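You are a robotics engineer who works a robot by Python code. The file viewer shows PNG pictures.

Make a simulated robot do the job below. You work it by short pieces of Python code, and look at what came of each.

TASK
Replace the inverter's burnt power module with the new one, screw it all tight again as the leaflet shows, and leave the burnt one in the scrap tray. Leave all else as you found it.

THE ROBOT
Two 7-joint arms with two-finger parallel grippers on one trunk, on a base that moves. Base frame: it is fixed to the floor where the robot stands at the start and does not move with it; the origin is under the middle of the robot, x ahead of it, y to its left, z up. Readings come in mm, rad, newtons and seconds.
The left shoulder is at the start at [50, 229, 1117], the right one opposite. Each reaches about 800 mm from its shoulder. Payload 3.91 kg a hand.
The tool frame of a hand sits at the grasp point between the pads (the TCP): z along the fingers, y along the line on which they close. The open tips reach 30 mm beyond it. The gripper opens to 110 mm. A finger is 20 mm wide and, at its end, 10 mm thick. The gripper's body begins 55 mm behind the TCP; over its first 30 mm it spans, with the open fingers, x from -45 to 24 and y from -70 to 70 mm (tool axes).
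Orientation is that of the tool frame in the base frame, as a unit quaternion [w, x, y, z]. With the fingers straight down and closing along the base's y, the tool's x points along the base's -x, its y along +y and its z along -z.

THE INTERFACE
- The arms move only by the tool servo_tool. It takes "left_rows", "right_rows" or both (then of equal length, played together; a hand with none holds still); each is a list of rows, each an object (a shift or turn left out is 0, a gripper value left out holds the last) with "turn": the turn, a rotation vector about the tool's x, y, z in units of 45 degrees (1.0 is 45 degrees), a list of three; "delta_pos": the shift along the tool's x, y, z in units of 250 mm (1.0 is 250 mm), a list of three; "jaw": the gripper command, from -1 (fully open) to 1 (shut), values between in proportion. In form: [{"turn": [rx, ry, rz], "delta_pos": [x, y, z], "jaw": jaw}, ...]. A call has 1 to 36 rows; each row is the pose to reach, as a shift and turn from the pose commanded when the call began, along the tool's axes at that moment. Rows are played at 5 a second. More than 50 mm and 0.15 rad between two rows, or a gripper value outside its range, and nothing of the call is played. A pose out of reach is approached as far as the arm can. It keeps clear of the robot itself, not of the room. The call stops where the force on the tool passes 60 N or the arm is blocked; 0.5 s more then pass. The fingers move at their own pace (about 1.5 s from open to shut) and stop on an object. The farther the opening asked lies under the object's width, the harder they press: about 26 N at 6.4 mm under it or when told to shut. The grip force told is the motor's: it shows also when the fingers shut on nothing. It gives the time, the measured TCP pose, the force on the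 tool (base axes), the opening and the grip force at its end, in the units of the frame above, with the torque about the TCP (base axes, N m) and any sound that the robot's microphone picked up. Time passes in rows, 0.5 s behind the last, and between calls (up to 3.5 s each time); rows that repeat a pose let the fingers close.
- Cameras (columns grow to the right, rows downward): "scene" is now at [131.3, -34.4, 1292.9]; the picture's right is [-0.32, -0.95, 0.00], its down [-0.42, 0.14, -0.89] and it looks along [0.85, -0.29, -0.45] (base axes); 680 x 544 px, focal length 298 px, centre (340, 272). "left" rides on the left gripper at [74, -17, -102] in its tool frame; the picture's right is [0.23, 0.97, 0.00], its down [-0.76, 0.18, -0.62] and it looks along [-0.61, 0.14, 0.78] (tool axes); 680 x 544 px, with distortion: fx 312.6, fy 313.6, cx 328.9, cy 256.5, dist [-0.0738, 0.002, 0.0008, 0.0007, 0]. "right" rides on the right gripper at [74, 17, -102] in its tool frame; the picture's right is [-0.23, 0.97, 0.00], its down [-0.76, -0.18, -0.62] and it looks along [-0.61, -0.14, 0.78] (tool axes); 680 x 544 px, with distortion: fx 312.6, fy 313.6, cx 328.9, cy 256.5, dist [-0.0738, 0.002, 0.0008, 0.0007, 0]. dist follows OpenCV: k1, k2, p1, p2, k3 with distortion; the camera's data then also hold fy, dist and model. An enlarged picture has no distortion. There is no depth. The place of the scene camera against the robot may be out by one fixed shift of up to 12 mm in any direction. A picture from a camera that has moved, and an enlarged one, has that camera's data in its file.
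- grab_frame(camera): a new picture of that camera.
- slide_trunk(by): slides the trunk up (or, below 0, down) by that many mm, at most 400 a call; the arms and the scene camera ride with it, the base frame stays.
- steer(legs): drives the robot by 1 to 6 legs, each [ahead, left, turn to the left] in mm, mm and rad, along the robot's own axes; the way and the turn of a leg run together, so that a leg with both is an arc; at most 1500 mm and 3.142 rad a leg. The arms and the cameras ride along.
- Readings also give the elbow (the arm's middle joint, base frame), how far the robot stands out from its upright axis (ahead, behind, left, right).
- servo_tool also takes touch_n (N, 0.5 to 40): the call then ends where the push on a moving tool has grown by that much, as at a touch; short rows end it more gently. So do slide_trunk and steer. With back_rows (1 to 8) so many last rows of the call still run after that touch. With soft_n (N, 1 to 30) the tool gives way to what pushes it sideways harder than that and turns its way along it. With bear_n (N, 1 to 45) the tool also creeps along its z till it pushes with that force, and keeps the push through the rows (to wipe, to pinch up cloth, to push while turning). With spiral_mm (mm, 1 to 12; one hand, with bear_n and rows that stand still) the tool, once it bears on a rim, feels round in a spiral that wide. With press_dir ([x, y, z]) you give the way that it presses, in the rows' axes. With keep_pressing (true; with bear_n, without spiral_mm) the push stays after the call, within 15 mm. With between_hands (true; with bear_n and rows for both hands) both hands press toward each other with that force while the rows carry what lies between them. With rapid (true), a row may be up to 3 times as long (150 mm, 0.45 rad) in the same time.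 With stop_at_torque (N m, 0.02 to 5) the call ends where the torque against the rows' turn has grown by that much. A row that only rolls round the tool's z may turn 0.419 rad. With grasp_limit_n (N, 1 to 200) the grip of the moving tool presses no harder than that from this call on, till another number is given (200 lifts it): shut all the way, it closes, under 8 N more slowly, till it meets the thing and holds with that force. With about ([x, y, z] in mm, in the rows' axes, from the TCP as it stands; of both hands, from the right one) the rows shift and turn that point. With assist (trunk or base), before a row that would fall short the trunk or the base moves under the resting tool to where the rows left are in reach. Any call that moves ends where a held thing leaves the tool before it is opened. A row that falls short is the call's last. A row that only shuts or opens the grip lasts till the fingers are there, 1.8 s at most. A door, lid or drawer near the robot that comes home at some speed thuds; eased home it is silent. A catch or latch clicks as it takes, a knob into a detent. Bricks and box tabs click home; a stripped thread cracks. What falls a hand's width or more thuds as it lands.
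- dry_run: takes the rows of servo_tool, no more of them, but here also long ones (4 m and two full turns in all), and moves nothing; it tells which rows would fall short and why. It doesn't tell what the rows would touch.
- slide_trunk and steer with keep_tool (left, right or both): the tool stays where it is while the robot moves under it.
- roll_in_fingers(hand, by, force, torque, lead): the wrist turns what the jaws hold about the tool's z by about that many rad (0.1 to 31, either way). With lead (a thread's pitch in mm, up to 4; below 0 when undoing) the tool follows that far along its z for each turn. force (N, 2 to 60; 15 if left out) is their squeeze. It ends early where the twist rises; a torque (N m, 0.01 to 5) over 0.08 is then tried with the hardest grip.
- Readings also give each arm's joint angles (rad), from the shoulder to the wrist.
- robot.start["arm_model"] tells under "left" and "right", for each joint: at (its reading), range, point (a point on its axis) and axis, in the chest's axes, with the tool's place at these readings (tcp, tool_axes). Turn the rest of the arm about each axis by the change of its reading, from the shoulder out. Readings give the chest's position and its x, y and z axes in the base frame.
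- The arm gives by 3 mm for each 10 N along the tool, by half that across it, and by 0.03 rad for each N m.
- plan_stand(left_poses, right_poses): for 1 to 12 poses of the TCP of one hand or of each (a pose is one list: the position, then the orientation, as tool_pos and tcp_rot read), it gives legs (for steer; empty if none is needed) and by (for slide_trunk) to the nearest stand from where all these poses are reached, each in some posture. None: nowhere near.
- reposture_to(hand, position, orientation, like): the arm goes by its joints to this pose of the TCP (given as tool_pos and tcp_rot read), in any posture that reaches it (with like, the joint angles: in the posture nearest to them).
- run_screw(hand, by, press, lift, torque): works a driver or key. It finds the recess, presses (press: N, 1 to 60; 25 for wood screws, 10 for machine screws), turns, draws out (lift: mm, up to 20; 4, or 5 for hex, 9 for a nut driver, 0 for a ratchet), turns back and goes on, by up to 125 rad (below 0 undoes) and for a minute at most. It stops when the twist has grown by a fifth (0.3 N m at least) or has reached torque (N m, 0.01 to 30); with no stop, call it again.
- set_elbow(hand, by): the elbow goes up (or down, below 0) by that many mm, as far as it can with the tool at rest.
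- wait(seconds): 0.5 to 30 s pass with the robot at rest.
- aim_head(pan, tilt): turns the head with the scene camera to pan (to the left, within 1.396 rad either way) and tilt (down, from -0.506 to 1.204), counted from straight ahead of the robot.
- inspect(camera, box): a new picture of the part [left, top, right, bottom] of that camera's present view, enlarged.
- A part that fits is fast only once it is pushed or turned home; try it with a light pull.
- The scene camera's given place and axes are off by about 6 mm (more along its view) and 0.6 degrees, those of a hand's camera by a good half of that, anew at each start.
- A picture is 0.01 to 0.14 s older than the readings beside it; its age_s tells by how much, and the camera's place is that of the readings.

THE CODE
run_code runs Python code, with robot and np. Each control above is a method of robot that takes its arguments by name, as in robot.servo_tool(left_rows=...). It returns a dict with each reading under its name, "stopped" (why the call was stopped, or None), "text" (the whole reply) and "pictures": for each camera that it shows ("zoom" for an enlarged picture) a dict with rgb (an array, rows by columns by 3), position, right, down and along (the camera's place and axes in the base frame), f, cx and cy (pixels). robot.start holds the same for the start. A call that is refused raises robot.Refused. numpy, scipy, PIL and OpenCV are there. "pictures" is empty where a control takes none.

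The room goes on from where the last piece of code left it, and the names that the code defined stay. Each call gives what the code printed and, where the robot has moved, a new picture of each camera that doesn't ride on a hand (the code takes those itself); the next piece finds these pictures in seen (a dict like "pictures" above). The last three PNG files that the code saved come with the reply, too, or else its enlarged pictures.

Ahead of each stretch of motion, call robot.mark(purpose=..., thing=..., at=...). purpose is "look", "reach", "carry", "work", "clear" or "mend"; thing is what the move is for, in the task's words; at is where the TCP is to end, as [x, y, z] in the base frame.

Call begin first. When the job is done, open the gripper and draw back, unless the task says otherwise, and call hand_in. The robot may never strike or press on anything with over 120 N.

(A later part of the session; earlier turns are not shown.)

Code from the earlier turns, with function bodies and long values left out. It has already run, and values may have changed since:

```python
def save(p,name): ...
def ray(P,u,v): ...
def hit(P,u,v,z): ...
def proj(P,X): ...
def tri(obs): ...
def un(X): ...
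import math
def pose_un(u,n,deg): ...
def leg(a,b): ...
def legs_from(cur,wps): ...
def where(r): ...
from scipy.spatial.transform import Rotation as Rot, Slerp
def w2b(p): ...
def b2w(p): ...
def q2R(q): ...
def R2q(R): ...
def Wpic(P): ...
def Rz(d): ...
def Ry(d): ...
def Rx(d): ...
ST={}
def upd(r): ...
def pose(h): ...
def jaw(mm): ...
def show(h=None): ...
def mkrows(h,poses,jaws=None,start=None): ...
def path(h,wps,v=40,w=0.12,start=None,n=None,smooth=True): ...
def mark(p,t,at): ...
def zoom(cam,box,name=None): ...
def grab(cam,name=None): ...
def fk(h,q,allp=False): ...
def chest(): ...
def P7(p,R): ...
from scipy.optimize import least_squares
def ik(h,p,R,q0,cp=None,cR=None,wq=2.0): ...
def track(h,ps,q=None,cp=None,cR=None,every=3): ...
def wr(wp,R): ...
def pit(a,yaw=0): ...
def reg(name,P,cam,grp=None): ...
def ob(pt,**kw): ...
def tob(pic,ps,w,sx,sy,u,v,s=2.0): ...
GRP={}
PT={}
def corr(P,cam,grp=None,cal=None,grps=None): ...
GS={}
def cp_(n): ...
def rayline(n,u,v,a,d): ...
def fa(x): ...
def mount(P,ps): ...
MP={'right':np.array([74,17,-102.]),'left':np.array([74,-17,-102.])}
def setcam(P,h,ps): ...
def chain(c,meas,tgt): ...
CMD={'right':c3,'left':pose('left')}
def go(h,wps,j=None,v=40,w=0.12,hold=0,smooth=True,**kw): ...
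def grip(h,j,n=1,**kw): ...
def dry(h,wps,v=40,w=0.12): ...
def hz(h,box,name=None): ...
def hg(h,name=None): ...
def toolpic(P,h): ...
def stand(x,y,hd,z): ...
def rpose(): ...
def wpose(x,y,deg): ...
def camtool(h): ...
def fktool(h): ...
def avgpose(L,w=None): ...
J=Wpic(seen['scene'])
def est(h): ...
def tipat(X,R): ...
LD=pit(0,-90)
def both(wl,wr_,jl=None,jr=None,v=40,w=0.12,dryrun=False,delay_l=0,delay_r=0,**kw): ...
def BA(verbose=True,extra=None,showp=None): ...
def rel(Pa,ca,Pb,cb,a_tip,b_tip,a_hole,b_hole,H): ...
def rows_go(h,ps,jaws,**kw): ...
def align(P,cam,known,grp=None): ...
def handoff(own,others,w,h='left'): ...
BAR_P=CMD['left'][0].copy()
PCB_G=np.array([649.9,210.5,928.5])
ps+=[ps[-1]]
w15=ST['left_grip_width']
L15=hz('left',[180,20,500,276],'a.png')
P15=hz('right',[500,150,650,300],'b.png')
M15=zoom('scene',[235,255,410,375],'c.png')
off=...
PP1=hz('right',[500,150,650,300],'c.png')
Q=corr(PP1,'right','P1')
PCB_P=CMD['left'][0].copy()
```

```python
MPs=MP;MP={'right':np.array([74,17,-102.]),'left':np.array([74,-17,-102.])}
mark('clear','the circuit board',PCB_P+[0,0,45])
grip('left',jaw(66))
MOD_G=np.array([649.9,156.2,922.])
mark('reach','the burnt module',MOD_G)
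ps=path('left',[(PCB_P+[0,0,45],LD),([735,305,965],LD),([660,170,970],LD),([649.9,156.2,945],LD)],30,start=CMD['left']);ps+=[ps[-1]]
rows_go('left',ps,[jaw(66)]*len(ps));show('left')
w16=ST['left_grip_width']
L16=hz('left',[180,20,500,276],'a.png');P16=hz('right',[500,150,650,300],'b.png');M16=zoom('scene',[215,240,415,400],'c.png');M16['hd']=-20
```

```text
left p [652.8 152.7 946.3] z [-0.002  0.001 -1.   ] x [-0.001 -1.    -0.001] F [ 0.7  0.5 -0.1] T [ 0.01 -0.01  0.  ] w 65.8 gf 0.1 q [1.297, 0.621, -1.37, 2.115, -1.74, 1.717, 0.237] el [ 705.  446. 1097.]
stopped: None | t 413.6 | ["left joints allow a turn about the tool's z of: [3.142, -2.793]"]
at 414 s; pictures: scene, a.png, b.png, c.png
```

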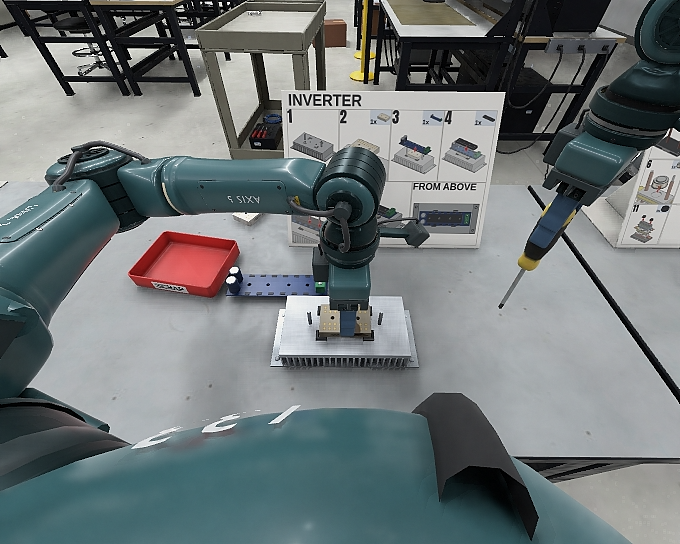

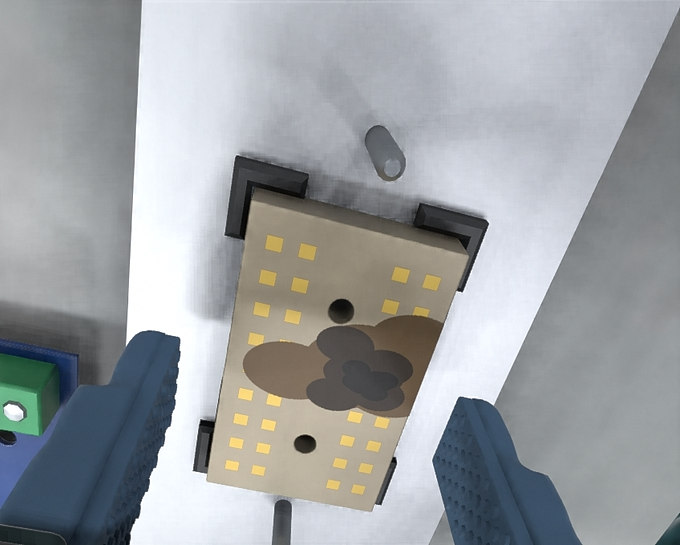

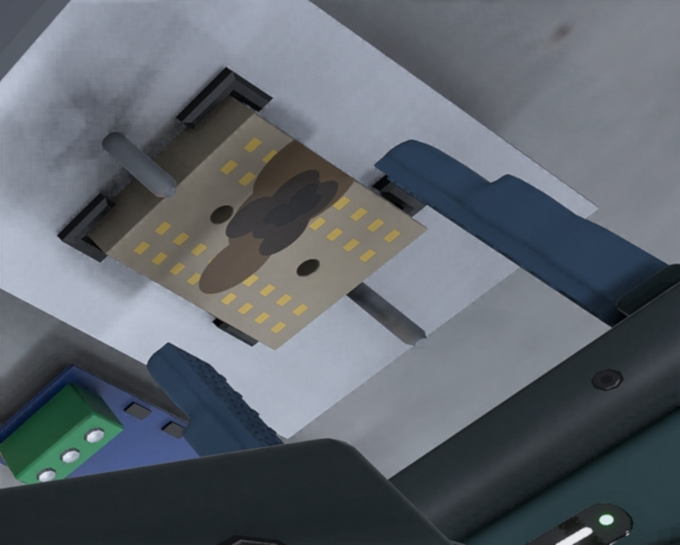

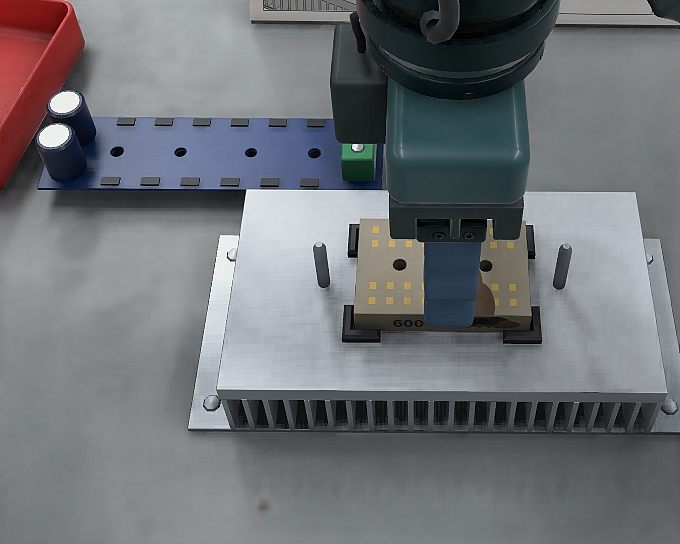

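```python
MPs['hd']=-20
reg('L16',L16,'left','L16');GS['L16']=[3,3,3,2,2,1.5];reg('P16',P16,'right','P1');reg('MPs',MPs,'scene','MPs');GS['MPs']=GS['J']
ob('mhR',L16=(341,311),P16=(222,214),MPs=(485,265));ob('mhL',L16=(305,443),P16=(308,267),MPs=(399,264))
ob('mBR',L16=(250,201),P16=(104,253),MPs=(526,220));ob('mFR',L16=(468,256),P16=(253,112),MPs=(532,316))
ob('mBL',L16=(207,482),P16=(276,350),MPs=(360,219));ob('mFL',L16=(372,511),P16=(428,227),MPs=(354,314))
ob('pinR',L16=(392,167),MPs=(566,245));ob('pinL',MPs=(319,243));ob('skFL',MPs=(217,389));ob('skBL',MPs=(246,190));ob('skBR',MPs=(635,193));ob('skFR',MPs=(666,392))
ob('kBR',L16=(236,156),P16=(57,236));ob('kFR',L16=(488,220),P16=(226,67))
BA(showp=['mhL','mhR','mBR','mFR','mBL','mFL','kBR','kFR','pinL','pinR']);print(GRP['L16'])
Q=cp_('P16');off=handoff([(L16,'mhR',(341,311)),(L16,'mhL',(305,443)),(L16,'pinR',(392,167))],[(Q,1,1,(374,164)),(Q,1,-1,(169,342))],w16)
```

```text
{'scene': array([-3.054,  2.696, -3.957,  3.564, -0.292, -3.484, -2.4  , -4.197,  1.381]), 'left': array([ 1.404,  2.423,  1.046, -0.422,  1.878, -0.716]), 'right': array([-0.962, -0.551, -3.357, -1.472,  0.237,  2.527])} [ 0.922 29.656] cost 78.3 n 707
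sd [1.8 1.8 1.5 2.2 2.4 2.2 1.5 2.1 2.9 3.  2.5 2.1 0.4 0.5 0.7 2.1 1.9 1.9 0.3 0.4 0.6]
mhL [650.2 176.1 900. ] [0.4 0.8 0.9]
mhR [649.9 136.1 900.2] [0.3 0.6 0.9]
mBR [676.  116.3 899.5] [0.4 0.6 1. ]
mFR [624.  116.5 899.5] [0.4 0.5 0.8]
mBL [676.  195.9 900.2] [0.4 0.9 1. ]
mFL [624.2 196.  899.6] [0.4 0.8 0.9]
kBR [681.5 111.1 884.6] [0.4 0.7 1.3]
kFR [618.4 110.6 885.3] [0.4 0.6 1.1]
pinL [650.  212.3 916.8] [0.3 0.5 0.6]
pinR [649.7 100.4 917.1] [0.3 0.4 0.5]
  res ('pcbFR', 'Z2') [-3.012 -1.811]
  res ('pcbFR', 'R1s') [1.878 2.147]
  res ('capF', 'P14') [-2.021  1.005]
  res ('R1f', -1, 1) [0.063 2.239]
  res ('P2', 1, 1) [-2.643 -0.743]
[-0.381 -0.887 -0.28   2.296 -1.956  0.937]
hand off [ 2.33 -1.76  0.64] res [-0.1 -0.1 -0.2  0.2  0.1 -0.3  0.2  0.1 -0.2 -0.4  1.2 -0.9  0.3]
at 414 s; pictures: none, as the robot has not moved
```

```python
CMD['left']=(CMD['left'][0]+off,CMD['left'][1])
MOD_G=np.array([650.05,156.2,922.])
go('left',[(MOD_G,LD)],v=10,hold=1)
grip('left',1,2,grasp_limit_n=20);show('left')
LM0=hz('left',[180,20,500,276],'a.png');PM0=hz('right',[500,150,650,300])
TR=(PT['trFL']+PT['trFR']+PT['trBL']+PT['trBR'])/4;print(TR)
mark('carry','the burnt module',[TR[0],TR[1],880])
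go('left',[(MOD_G+[0,0,15],LD)],v=6,touch_n=8);show('left')
go('left',[([652,158,975],LD),([700,260,985],pit(0,-92)),([795,455,975],pit(0,-98)),([TR[0],TR[1],935],pit(0,-99))],v=35);show('left')
LT=hg('left','b.png');MT=zoom('scene',[110,190,290,334],'c.png')
```

```text
left p [648.6 156.3 922.9] z [-0.001 -0.002 -1.   ] x [-0.001 -1.     0.002] F [ 0.7 -0.   0.4] T [ 0.01  0.02 -0.01] w 51.4 gf 17.3 q [1.253, 0.63, -1.405, 2.122, -1.801, 1.682, 0.234] el [ 700.  452. 1083.]
stopped: None | t 416.1 | ["left joints allow a turn about the tool's z of: [3.142, -2.793]"]
[807.787 474.827 872.958]
left p [649.  156.7 937.5] z [-0.001 -0.002 -1.   ] x [-0.001 -1.     0.002] F [-0.4  0.4 -1. ] T [-0.03 -0.    0.01] w 51.4 gf 17.2 q [1.278, 0.625, -1.382, 2.126, -1.765, 1.705, 0.243] el [ 700.  453. 1090.]
stopped: None | t 417.6 | ["left joints allow a turn about the tool's z of: [3.142, -2.793]"]
left p [806.8 475.8 933.5] z [-0.003 -0.    -1.   ] x [-0.16  -0.987  0.001] F [-0.3 -0.5 -0.5] T [-0.02 -0.01  0.02] w 51.4 gf 17.1 q [1.134, 1.454, -1.216, 1.792, -1.635, 1.504, -1.051] el [ 563.  650. 1144.]
stopped: None | t 420.7 | ["left joints allow a turn about the tool's z of: [1.92, -4.014]"]
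at 421 s; pictures: scene, a.png, b.png, c.png
```

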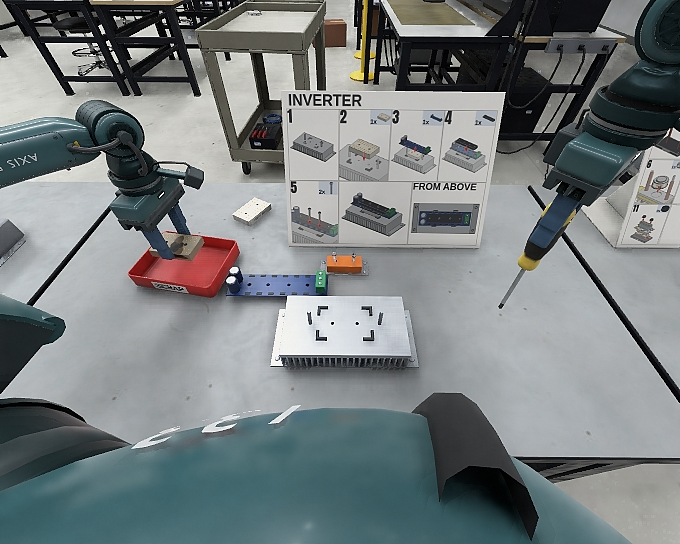

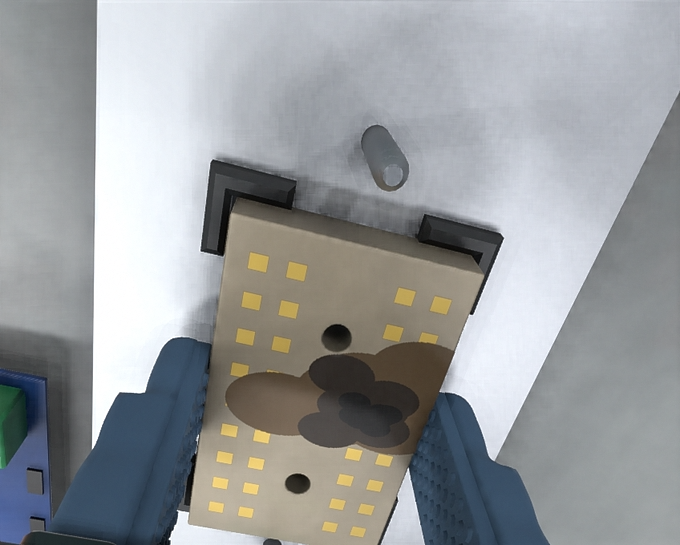

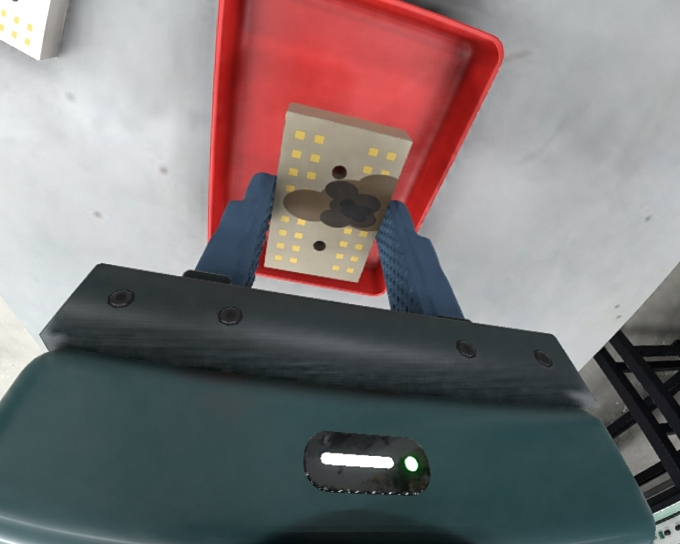

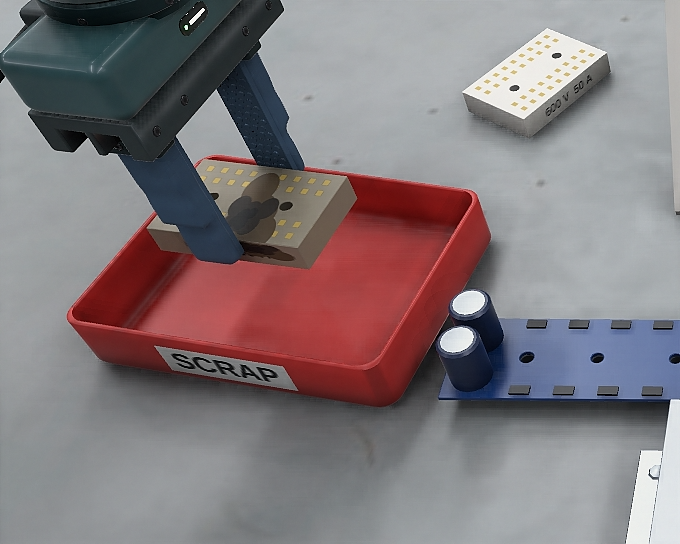

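```python
RT=pit(0,-99)
go('left',[([TR[0],TR[1],890],RT)],v=20);go('left',[([TR[0],TR[1],875],RT)],v=3,touch_n=3);show('left')
pT=CMD['left'][0].copy()
MS=zoom('scene',[290,285,400,373],'a.png');MS['hd']=-20;PS=hz('right',[500,150,650,300],'b.png');MN=zoom('scene',[220,185,290,241],'c.png');MN['hd']=-20
```

```text
left p [806.2 474.2 881.6] z [-0.003 -0.    -1.   ] x [-0.157 -0.988  0.001] F [-0.   0.1  0.2] T [ 0.01  0.03 -0.01] w 51.4 gf 17.3 q [1.04, 1.422, -1.267, 1.759, -1.688, 1.368, -1.045] el [ 569.  644. 1134.]
stopped: stopped in row 5 (left hand): the force on the tool changed by as much as was asked; the commanded pose now lies on the row's line, as far along as the tool got | t 423.7 | ["left joints allow a turn about the tool's z of: [1.92, -4.014]", "stopped in row 5 (left hand): the force on the tool changed by as much as was asked; the commanded pose now lies on the row's line, as far along as the tool got"]
at 424 s; pictures: scene, a.png, b.png, c.png
```

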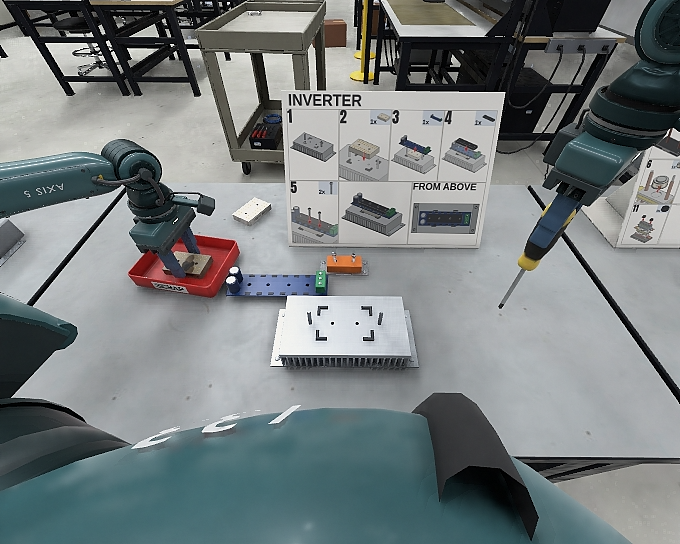

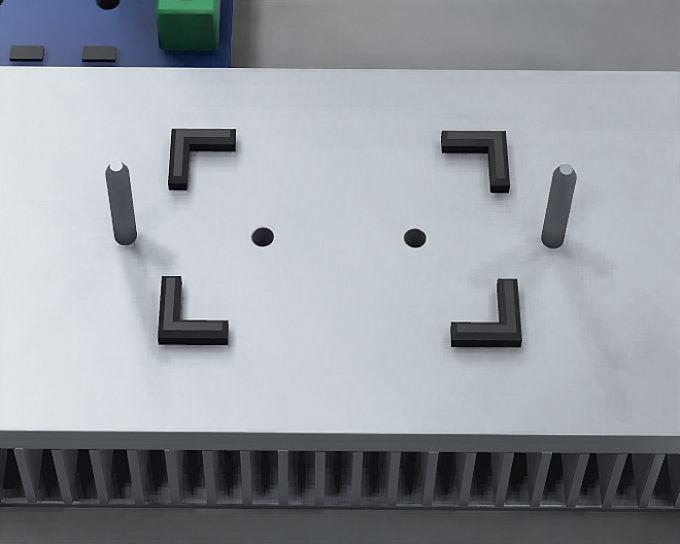

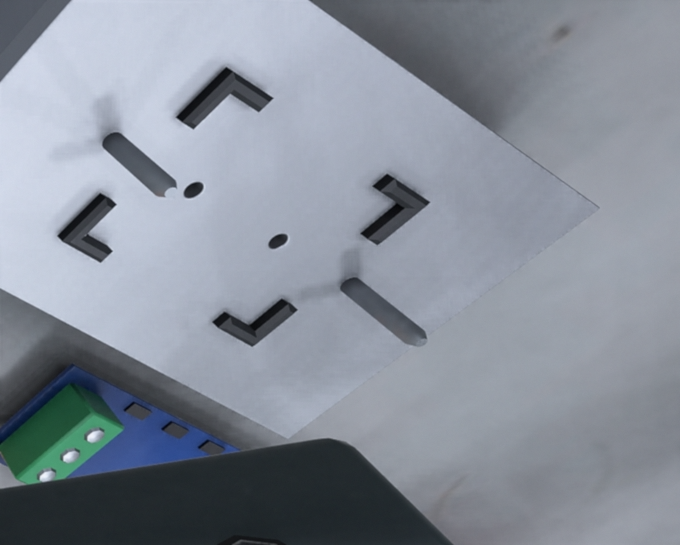

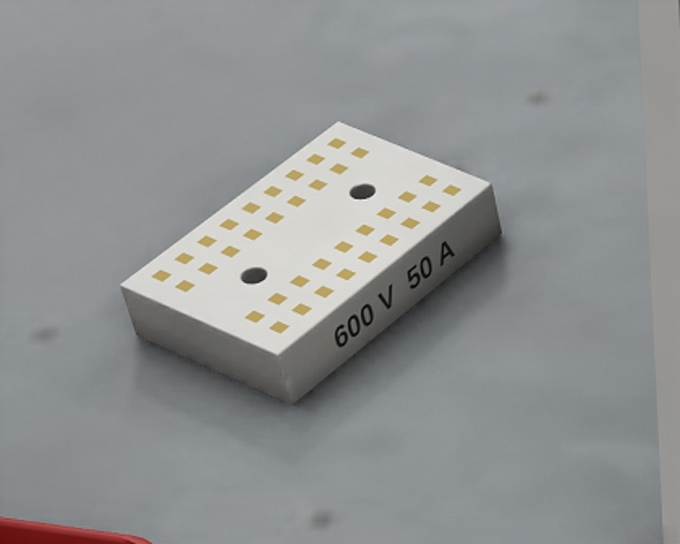

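```python
Q=align(MS,'scene',[('pinL',(115,167)),('pinR',(565,169))],'MPs');Q0=corr(MS,'scene')
QN=dict(MN);QN.update({k:Q[k] for k in('position','right','down','along')})
cs=[hit(QN,u,v,854.5) for u,v in[(120,286),(277,354),(492,183),(338,121)]];hs=[hit(QN,254,275,854.5),hit(QN,362,191,854.5)]
print(np.array(cs),hs,[np.linalg.norm(cs[i]-cs[i-1]).round(1) for i in range(4)])
NC=np.mean(cs,0);ax=(cs[2]+cs[3]-cs[0]-cs[1]);ay=cs[0]+cs[3]-cs[1]-cs[2];NY=math.degrees(math.atan2(ax[1],ax[0]));print(NC,NY,math.degrees(math.atan2(ay[1],ay[0]))-90)
QJ=cp_('J1');QF=dict(J);QF.update({k:QJ[k] for k in('position','right','down','along')});print('stand edge',hit(QF,290,246,842))
RN=pit(0,NY)
wp=[(pT+[0,0,55],RT),([830,462,965],pit(0,-88)),([965,395,955],pit(0,NY-5)),([NC[0],NC[1],910],RN)]
dry('left',wp+[([NC[0],NC[1],877],RN)])
track('left',path('left',wp+[([NC[0],NC[1],877],RN)],start=CMD['left']),every=4);
```

```text
[[ 967.046  422.76   854.5  ]
 [ 941.37   378.792  854.5  ]
 [1009.958  337.803  854.5  ]
 [1036.441  382.333  854.5  ]] [array([971.698, 390.716, 854.5  ]), array([1006.245,  370.417,  854.5  ])] [np.float64(80.3), np.float64(50.9), np.float64(79.9), np.float64(51.8)]
[988.704 380.422 854.5  ] -30.54273334358676 -30.514439777593175
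stand edge [873.07  276.136 842.   ]
15 every row is in reach
0 [808. 475. 892.] [ 1.06  1.43 -1.26  1.76 -1.68  1.39 -1.04] 0.0 [ 567.  646. 1137.]
4 [847. 454. 964.] [ 1.21  1.3  -1.16  1.64 -1.66  1.64 -0.76] 0.0 [ 599.  623. 1135.]
8 [916. 419. 959.] [ 1.28  1.04 -1.17  1.3  -1.75  1.67 -0.38] 0.0 [ 654.  564. 1121.]
12 [986. 382. 915.] [ 1.32  0.71 -1.2   0.77 -1.85  1.58 -0.17] 0.0 [ 700.  473. 1109.]
14 [989. 380. 877.] [ 1.27  0.66 -1.21  0.68 -1.85  1.5  -0.2 ] 0.0 [ 700.  461. 1094.]
at 424 s; pictures: scene
```

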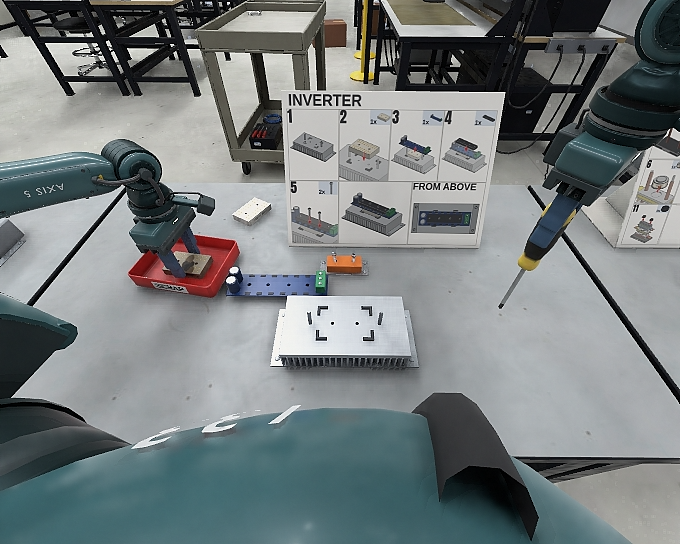

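```python
mark('clear','the burnt module',pT+[0,0,55])
grip('left',jaw(66))
mark('reach','the new module',[NC[0],NC[1],877])
ps=path('left',wp,30,start=CMD['left']);ps+=[ps[-1]]
rows_go('left',ps,[jaw(66)]*3+[jaw(70)]*(len(ps)-3));show('left')
w17=ST['left_grip_width']
L17=hz('left',[180,20,500,276],'a.png');M17=zoom('scene',[180,130,320,242],'b.png');M17['hd']=-20
```

```text
left p [988.4 381.7 910.1] z [ 0.001  0.008 -1.   ] x [ 0.859 -0.512 -0.004] F [ 0.5 -0.6  0.5] T [ 0.    0.   -0.01] w 70.4 gf 0.1 q [1.307, 0.695, -1.171, 0.752, -1.878, 1.574, -0.175] el [ 701.  472. 1105.]
stopped: None | t 427.8 | ["left joints allow a turn about the tool's z of: [2.793, -3.142]"]
at 428 s; pictures: scene, a.png, b.png
```

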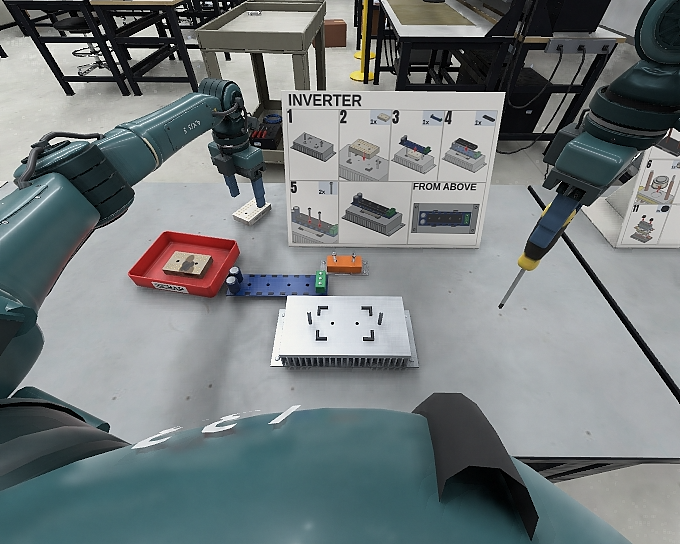

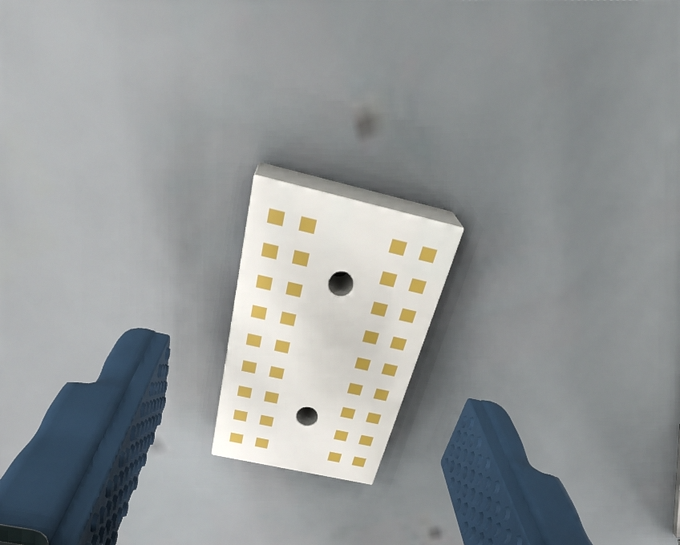

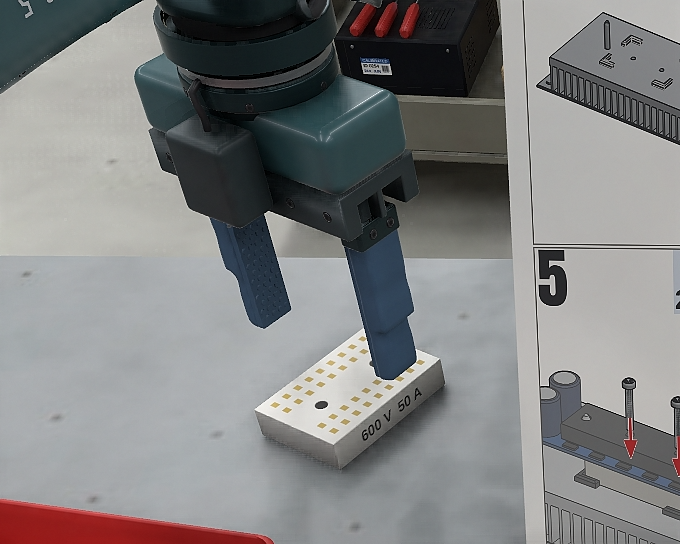

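```python
def fitobj(P,pts,h='left',full=False,z0=30):
    T=toolpic(P,h)
    def f(x):
        R=Rot.from_rotvec(np.r_[x[4:6],x[3]]/1000).as_matrix()
        return np.r_[np.concatenate([proj(T,x[:3]+R@np.array(m,float))-uv for m,uv in pts]),x[4:6]/(30 if full else 4)]
    s=least_squares(f,[0,0,z0,0,0,0]);print('pos',s.x[:3].round(2),'yaw mrad',s.x[3].round(1),'tilt',s.x[4:].round(1),'rms',np.sqrt(np.mean(s.fun**2)).round(2));return s.x
xm0=fitobj(LM0,[((40,-26,0),(229,211)),((40,26,0),(484,275)),((-40,-26,0),(188,524)),((20,0,0),(336,338)),((-20,0,0),(297,483))])
x16=fitobj(L16,[((40,-26,0),(250,201)),((40,26,0),(468,256)),((-40,-26,0),(207,482)),((-40,26,0),(372,511)),((20,0,0),(341,311)),((-20,0,0),(305,443))])
xn=fitobj(L17,[((40,-26,0),(253,175)),((40,26,0),(464,229)),((-40,-26,0),(212,455)),((-40,26,0),(373,485)),((20,0,0),(341,283)),((-20,0,0),(306,416))])
print(est('left')[0],est('left')[1][:,2])
```

```text
pos [ 0.41 -0.15 23.19] yaw mrad -1.6 tilt [-0.6 -0.1] rms 0.42
pos [-2.41  2.36 46.91] yaw mrad 0.3 tilt [0.7 0. ] rms 0.41
pos [ 1.2   1.9  56.08] yaw mrad -4.1 tilt [-0.6 -0.3] rms 0.61
[987.845 381.552 910.421] [ 0.002  0.004 -1.   ]
at 428 s; pictures: none, as the robot has not moved
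```

```python
p,R=CMD['left'];NG=p+R@[0.8,2.0,32.6];RG=R@Rot.from_rotvec([0,0,-0.003]).as_matrix()
go('left',[(NG,RG)],v=12,hold=1)
grip('left',1,2,grasp_limit_n=20);show('left')
mark('carry','the new module',MOD_G)
wp=[(NG+[0,0,45],RG),([960,395,975],pit(0,-36)),([800,365,990],pit(0,-70)),([690,215,985],pit(0,-88)),([650,156.2,972],LD),([650.05,156.2,940],LD)]
ps=path('left',wp,32,start=CMD['left']);ps+=[ps[-1]]*2;print(len(ps))
rows_go('left',ps,[None]*len(ps));show('left')
w18=ST['left_grip_width']
L18=hz('left',[180,20,500,276],'a.png');P18=hz('right',[500,150,650,300],'b.png');M18=zoom('scene',[290,285,400,373],'c.png');M18['hd']=-20
```

```text
left p [987.6 379.2 878.1] z [ 0.002 -0.    -1.   ] x [ 0.863 -0.505  0.002] F [ 0.4 -0.2  0.2] T [ 0.07  0.06 -0.03] w 51.5 gf 18.3 q [1.264, 0.66, -1.176, 0.691, -1.88, 1.508, -0.188] el [ 697.  460. 1093.]
stopped: None | t 430.5 | ["left joints allow a turn about the tool's z of: [2.793, -3.142]"]
22
left p [647.5 156.  940.3] z [ 0.002  0.003 -1.   ] x [ 0.004 -1.    -0.003] F [ 1.  -0.  -1.3] T [ 0.02 -0.01  0.02] w 51.5 gf 18.1 q [1.265, 0.618, -1.36, 2.133, -1.768, 1.73, 0.251] el [ 702.  447. 1087.]
stopped: None | t 435.0 | ["left joints allow a turn about the tool's z of: [3.142, -2.793]"]
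at 435 s; pictures: scene, a.png, b.png, c.png
```

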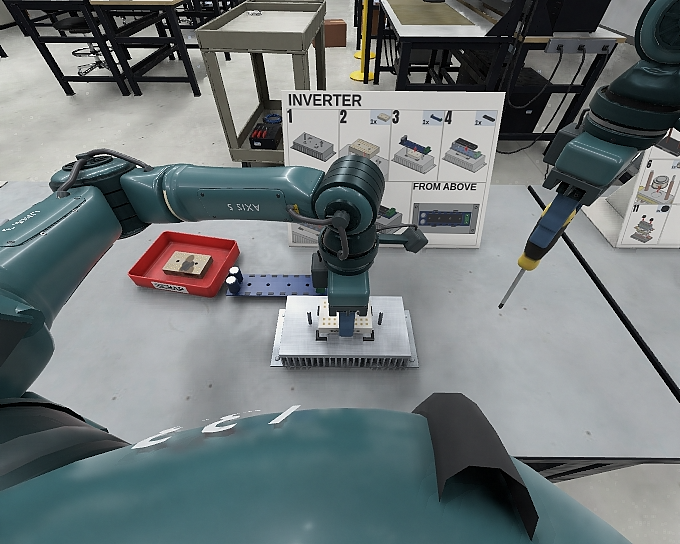

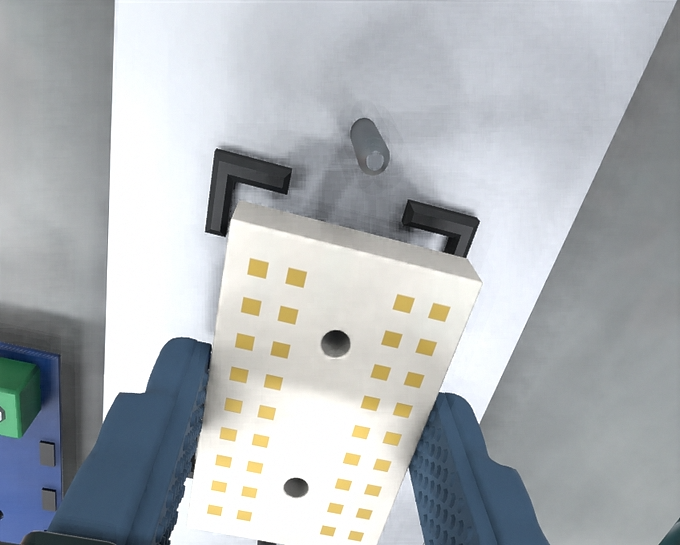

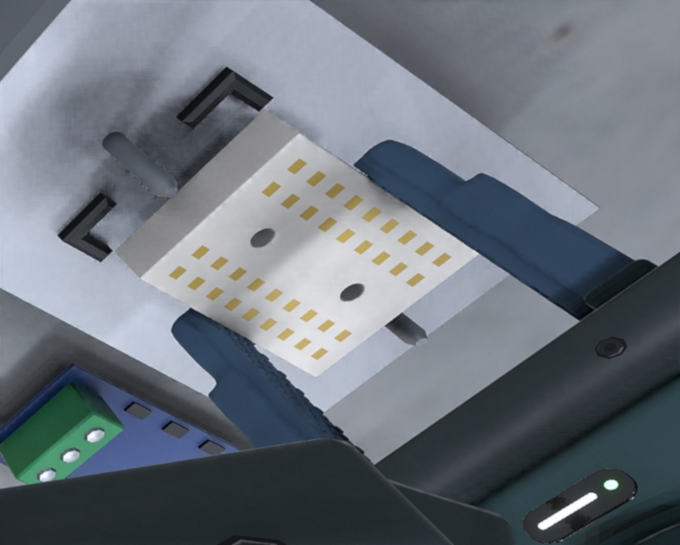

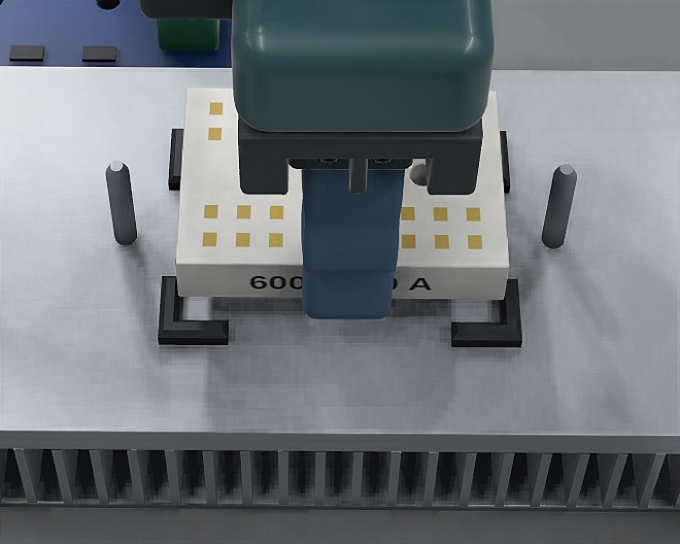

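```python
def fitworld(views,own=None,c0=(650,156,920)):
    """views: [(corrected picture,[(model point,uv)])]; own: (left picture,[(model pt,uv)],[(static pt,uv)])"""
    def f(x):
        R=Rot.from_rotvec(x[3:6]/1000).as_matrix();r=[]
        for Q,pts in views:
            for m,uv in pts: r+=list((proj(Q,x[:3]+R@np.array(m,float))-uv)/1.2)
        if own:
            Q=corr(own[0],'left');Q['position']=Q['position']+x[6:9];Rr=Rot.from_rotvec(x[9:12]/1000).as_matrix()
            for k in('right','down','along'):Q[k]=Rr@Q[k]
            for m,uv in own[1]: r+=list((proj(Q,x[:3]+R@np.array(m,float))-uv)/1.5)
            for k,uv in own[2]: r+=list((proj(Q,PT[k] if isinstance(k,str) else np.array(k))-uv)/1.5)
        return np.r_[r,x[3:5]/15,x[5]/50,x[6:9]/2.5,x[9:12]/5]
    s=least_squares(f,np.r_[c0,np.zeros(9)]);print('centre',s.x[:3].round(2),'rot mrad',s.x[3:6].round(1),'hand off',s.x[6:9].round(1),s.x[9:].round(1),'rms',np.sqrt(np.mean(s.fun**2)).round(2));return s.x
mFR,mBR,mBL,mFL,mR,mL=(-26,-40,0),(26,-40,0),(26,40,0),(-26,40,0),(0,-20,0),(0,20,0)
QP=corr(P18,'right','P1');QM=align(M18,'scene',[('pinL',(116,166)),('pinR',(566,169))],'MPs')
print('old seat');x0=fitworld([(cp_('P16'),[(mFR,(253,112)),(mBR,(104,253)),(mBL,(276,350)),(mFL,(428,227)),(mR,(222,214)),(mL,(308,267))]),(cp_('MPs'),[(mFL,(354,314)),(mFR,(532,316)),(mBL,(360,219)),(mBR,(526,220))])],(L16,[(mBR,(250,201)),(mFR,(468,256)),(mR,(341,311)),(mL,(305,443))],[('pinR',(392,167)),('kBR',(236,156)),('kFR',(488,220))]))
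x=fitworld([(QP,[(mFR,(299,133)),(mBR,(139,276)),(mBL,(316,377)),(mFL,(478,254)),(mR,(263,237)),(mL,(352,292))]),(QM,[(mFL,(175,264)),(mFR,(509,267)),(mBL,(186,88)),(mBR,(496,91))])],(L18,[(mBR,(231,218)),(mFR,(481,281)),(mR,(335,343)),(mL,(296,487))],[('pinR',(375,161)),('kBR',(216,149)),('kFR',(479,218))]))
print('sink holes',hit(QP,194,189,884.6),hit(QP,278,241,884.6),hit(QM,262,236,884.6),hit(QM,414,238,884.6))
```

```text
old seat
centre [650.07 156.2  899.79] rot mrad [-1.  -3.9 -3.1] hand off [ 2.1 -2.   1.1] [-0.8 -1.9 -0.1] rms 0.45
centre [647.96 156.31 917.06] rot mrad [ 2.5  4.1 -3.6] hand off [-2.1 -0.8  0.8] [-0.8 -1.9  2.9] rms 0.65
sink holes [649.71  136.048 884.6  ] [650.029 176.044 884.6  ] [649.738 176.434 884.6  ] [649.446 136.615 884.6  ]
at 435 s; pictures: none, as the robot has not moved
```

```python
p,R=CMD['left'];R2=Rot.from_rotvec([-0.002,-0.003,0.001]).as_matrix()@R
go('left',[(p+[1.9,0,-10],R2)],v=6,hold=1);show('left')
L19=hz('left',[180,20,500,276],'a.png');P19=hz('right',[500,150,650,300],'b.png');M19=zoom('scene',[290,285,400,373],'c.png');M19['hd']=-20
```

```text
left p [652.5 158.1 930.6] z [ 0.003  0.005 -1.   ] x [ 0.004 -1.    -0.005] F [ 0.1 -0.4 -1.2] T [ 0.02 -0.05 -0.02] w 51.5 gf 17.8 q [1.248, 0.634, -1.372, 2.126, -1.792, 1.712, 0.232] el [ 699.  449. 1084.]
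stopped: None | t 436.3 | ["left joints allow a turn about the tool's z of: [3.142, -2.793]"]
at 436 s; pictures: scene, a.png, b.png, c.png
```

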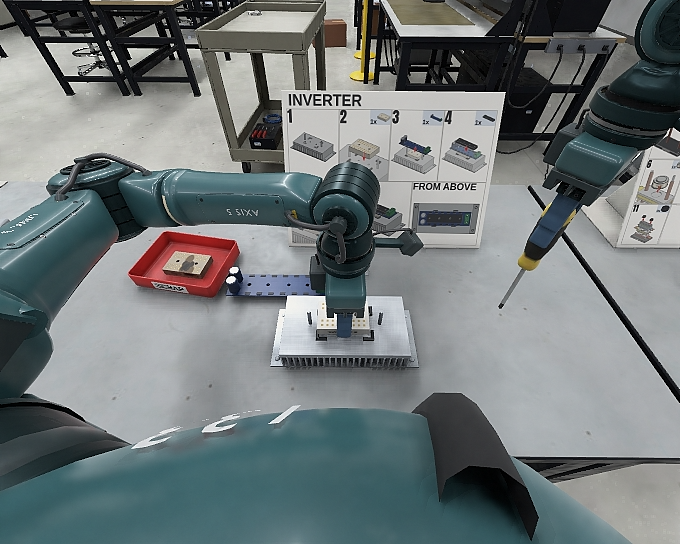

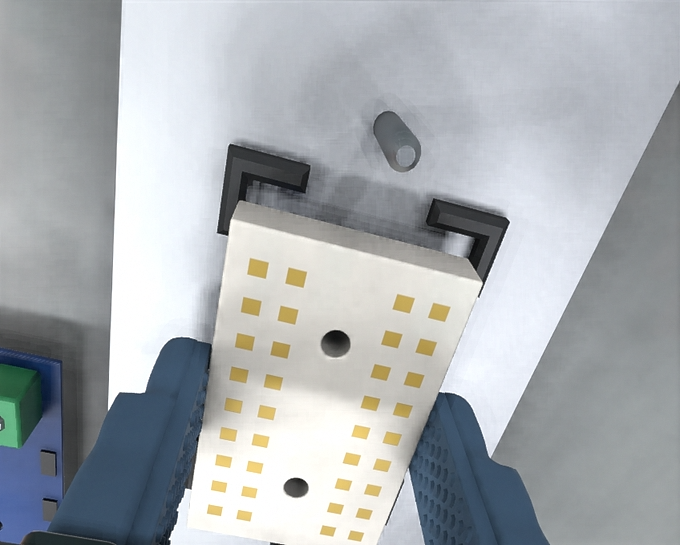

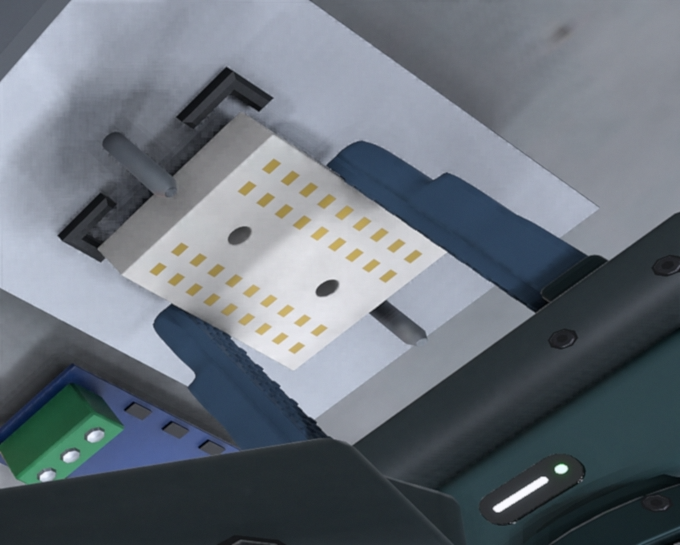

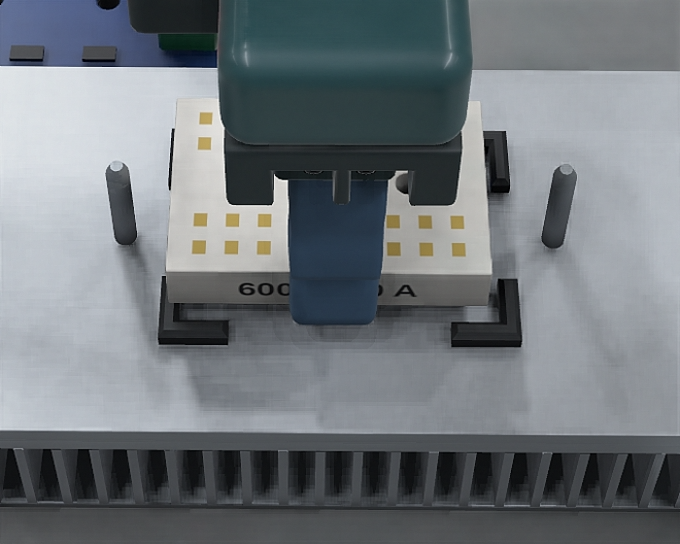

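```python
QP=corr(P19,'right','P1');QM=align(M19,'scene',[('pinL',(116,166)),('pinR',(566,169))],'MPs')
x=fitworld([(QP,[(mFR,(273,132)),(mBR,(122,274)),(mBL,(295,370)),(mFL,(448,250)),(mR,(240,235)),(mL,(327,288))]),(QM,[(mFL,(165,271)),(mFR,(493,275)),(mBL,(177,98)),(mBR,(480,101))])],(L19,[(mBR,(231,218)),(mFR,(481,281)),(mR,(335,343)),(mL,(296,487))],[('pinR',(406,156)),('kBR',(230,144)),('kFR',(509,219))]))
print(CMD['left'][0],pose('left')[0],camtool('left')[0],fktool('left')[0],ST['chest position'],ST['robot x, y, heading'])
upd(robot.wait(seconds=0.5));show('left');M19b=zoom('scene',[290,285,400,373],'c.png')
```

```text
centre [651.47 159.38 907.63] rot mrad [ 3.  -5.1 -2.2] hand off [-0.5  2.2  0.9] [ 1.4 -2.4  4.6] rms 0.72
[651.95 156.2  930.  ] [652.47  158.091 930.6  ] [651.423 158.655 930.192] [652.054 158.744 930.223] [1247.3, -735.7, 1162.5] [1248.7, -735.9, 2.39]
left p [652.3 157.9 930.6] z [ 0.002  0.003 -1.   ] x [ 0.004 -1.    -0.003] F [-0.1 -0.9  0.6] T [0.03 0.   0.01] w 51.5 gf 17.1 q [1.248, 0.632, -1.372, 2.126, -1.791, 1.712, 0.232] el [ 702.  450. 1084.]
stopped: None | t 436.8 | []
at 437 s; pictures: scene, c.png
```

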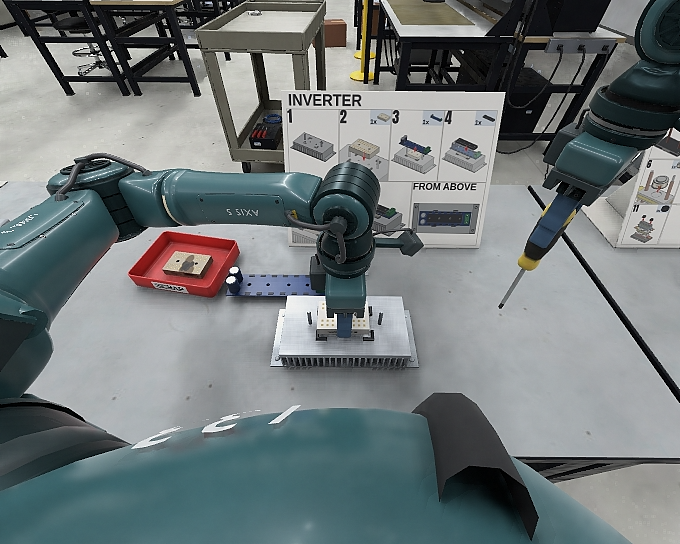

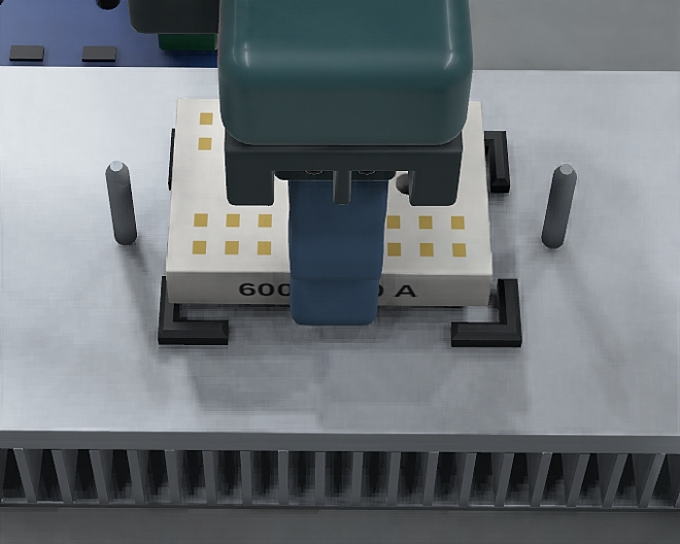

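```python
p,R=CMD['left']
go('left',[(p+[-1.2,-2.5,-1.5],R)],v=3,hold=1);show('left')
L20=hz('left',[180,20,500,276],'a.png');P20=hz('right',[500,150,650,300],'b.png');M20=zoom('scene',[290,285,400,373],'c.png');M20['hd']=-20
```

```text
left p [649.8 153.7 930.5] z [ 0.003  0.005 -1.   ] x [ 0.004 -1.    -0.005] F [-0.8 -0.4 -0.5] T [-0.    0.01  0.  ] w 51.5 gf 18.0 q [1.248, 0.618, -1.374, 2.115, -1.794, 1.712, 0.236] el [ 702.  448. 1086.]
stopped: None | t 437.7 | ["left joints allow a turn about the tool's z of: [3.142, -2.793]"]
at 438 s; pictures: scene, a.png, b.png, c.png
```

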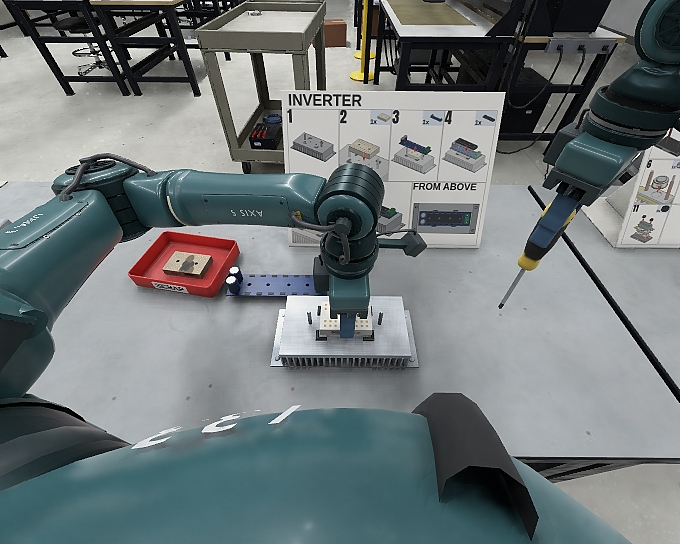

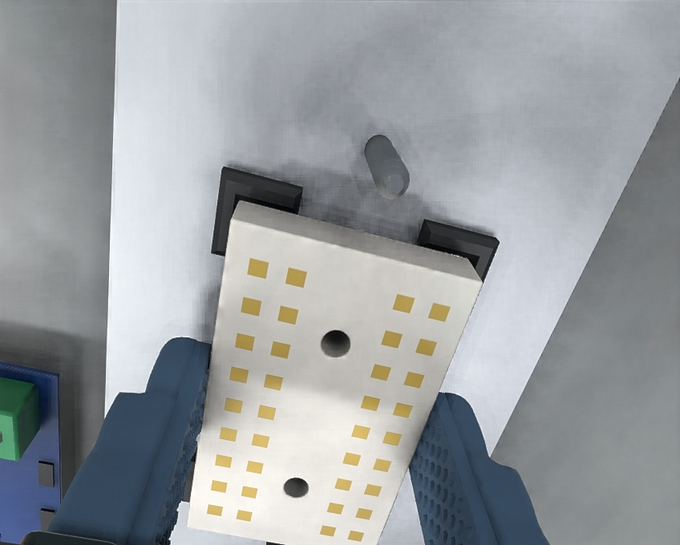

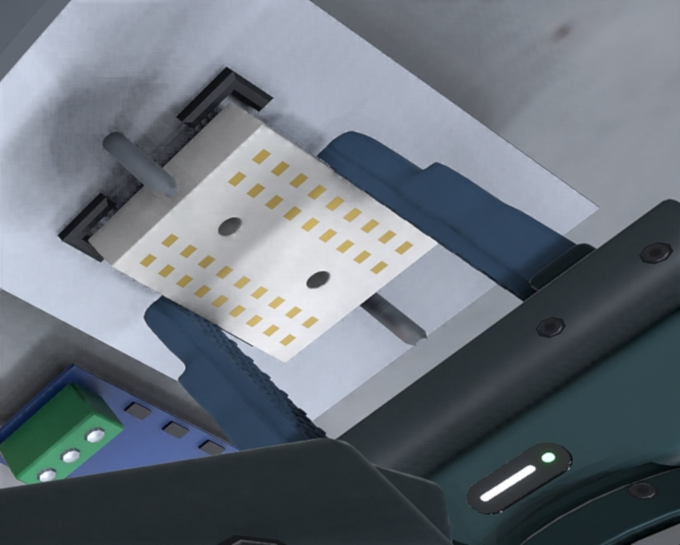

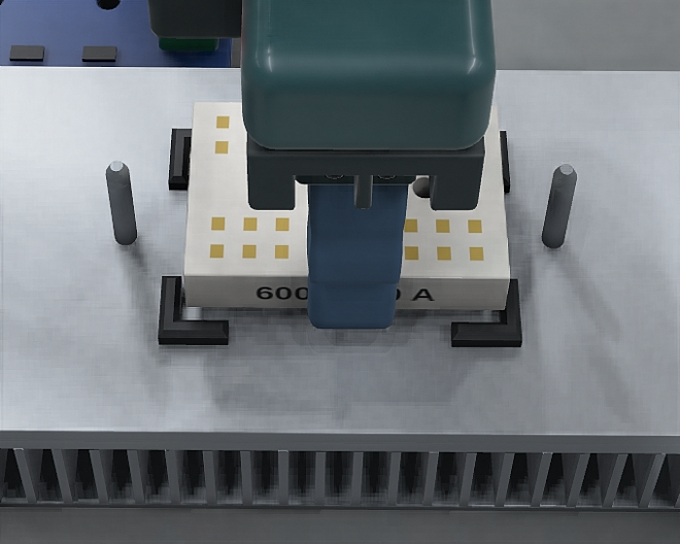

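```python
QP=corr(P20,'right','P1');QM=align(M20,'scene',[('pinL',(116,166)),('pinR',(566,169))],'MPs')
x=fitworld([(QP,[(mFR,(263,123)),(mBR,(112,264)),(mBL,(286,361)),(mFL,(438,242)),(mR,(230,226)),(mL,(318,279))]),(QM,[(mFL,(183,276)),(mFR,(511,279)),(mBL,(193,102)),(mBR,(496,105))])],(L20,[(mBR,(231,218)),(mFR,(481,281)),(mR,(335,343)),(mL,(296,487))],[('pinR',(395,183)),('kBR',(223,167)),('kFR',(499,238))]))
p,R=CMD['left']
mark('carry','the new module',[650,156,922])
go('left',[(p+[0,0.4,-2],R),(p+[0,0.4,-9.5],R)],v=1.5,touch_n=8);show('left');print(CMD['left'][0])
L21=hz('left',[180,20,500,276],'a.png');P21=hz('right',[500,150,650,300],'b.png');M21=zoom('scene',[290,285,400,373],'c.png');M21['hd']=-20
```

```text
centre [650.86 155.09 906.63] rot mrad [ 0.6 -0.9 -2.5] hand off [0.  0.7 1.5] [-0.3 -1.4  2.7] rms 0.78
left p [649.4 155.  922.8] z [ 0.006  0.001 -1.   ] x [ 0.003 -1.    -0.001] F [1.1 4.7 4.7] T [ 0.01 -0.02  0.01] w 51.5 gf 17.1 q [1.234, 0.62, -1.386, 2.117, -1.817, 1.702, 0.237] el [ 698.  447. 1082.]
stopped: None | t 439.7 | ["left joints allow a turn about the tool's z of: [3.142, -2.793]"]
[650.75 154.1  919.  ]
at 440 s; pictures: scene, a.png, b.png, c.png
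```

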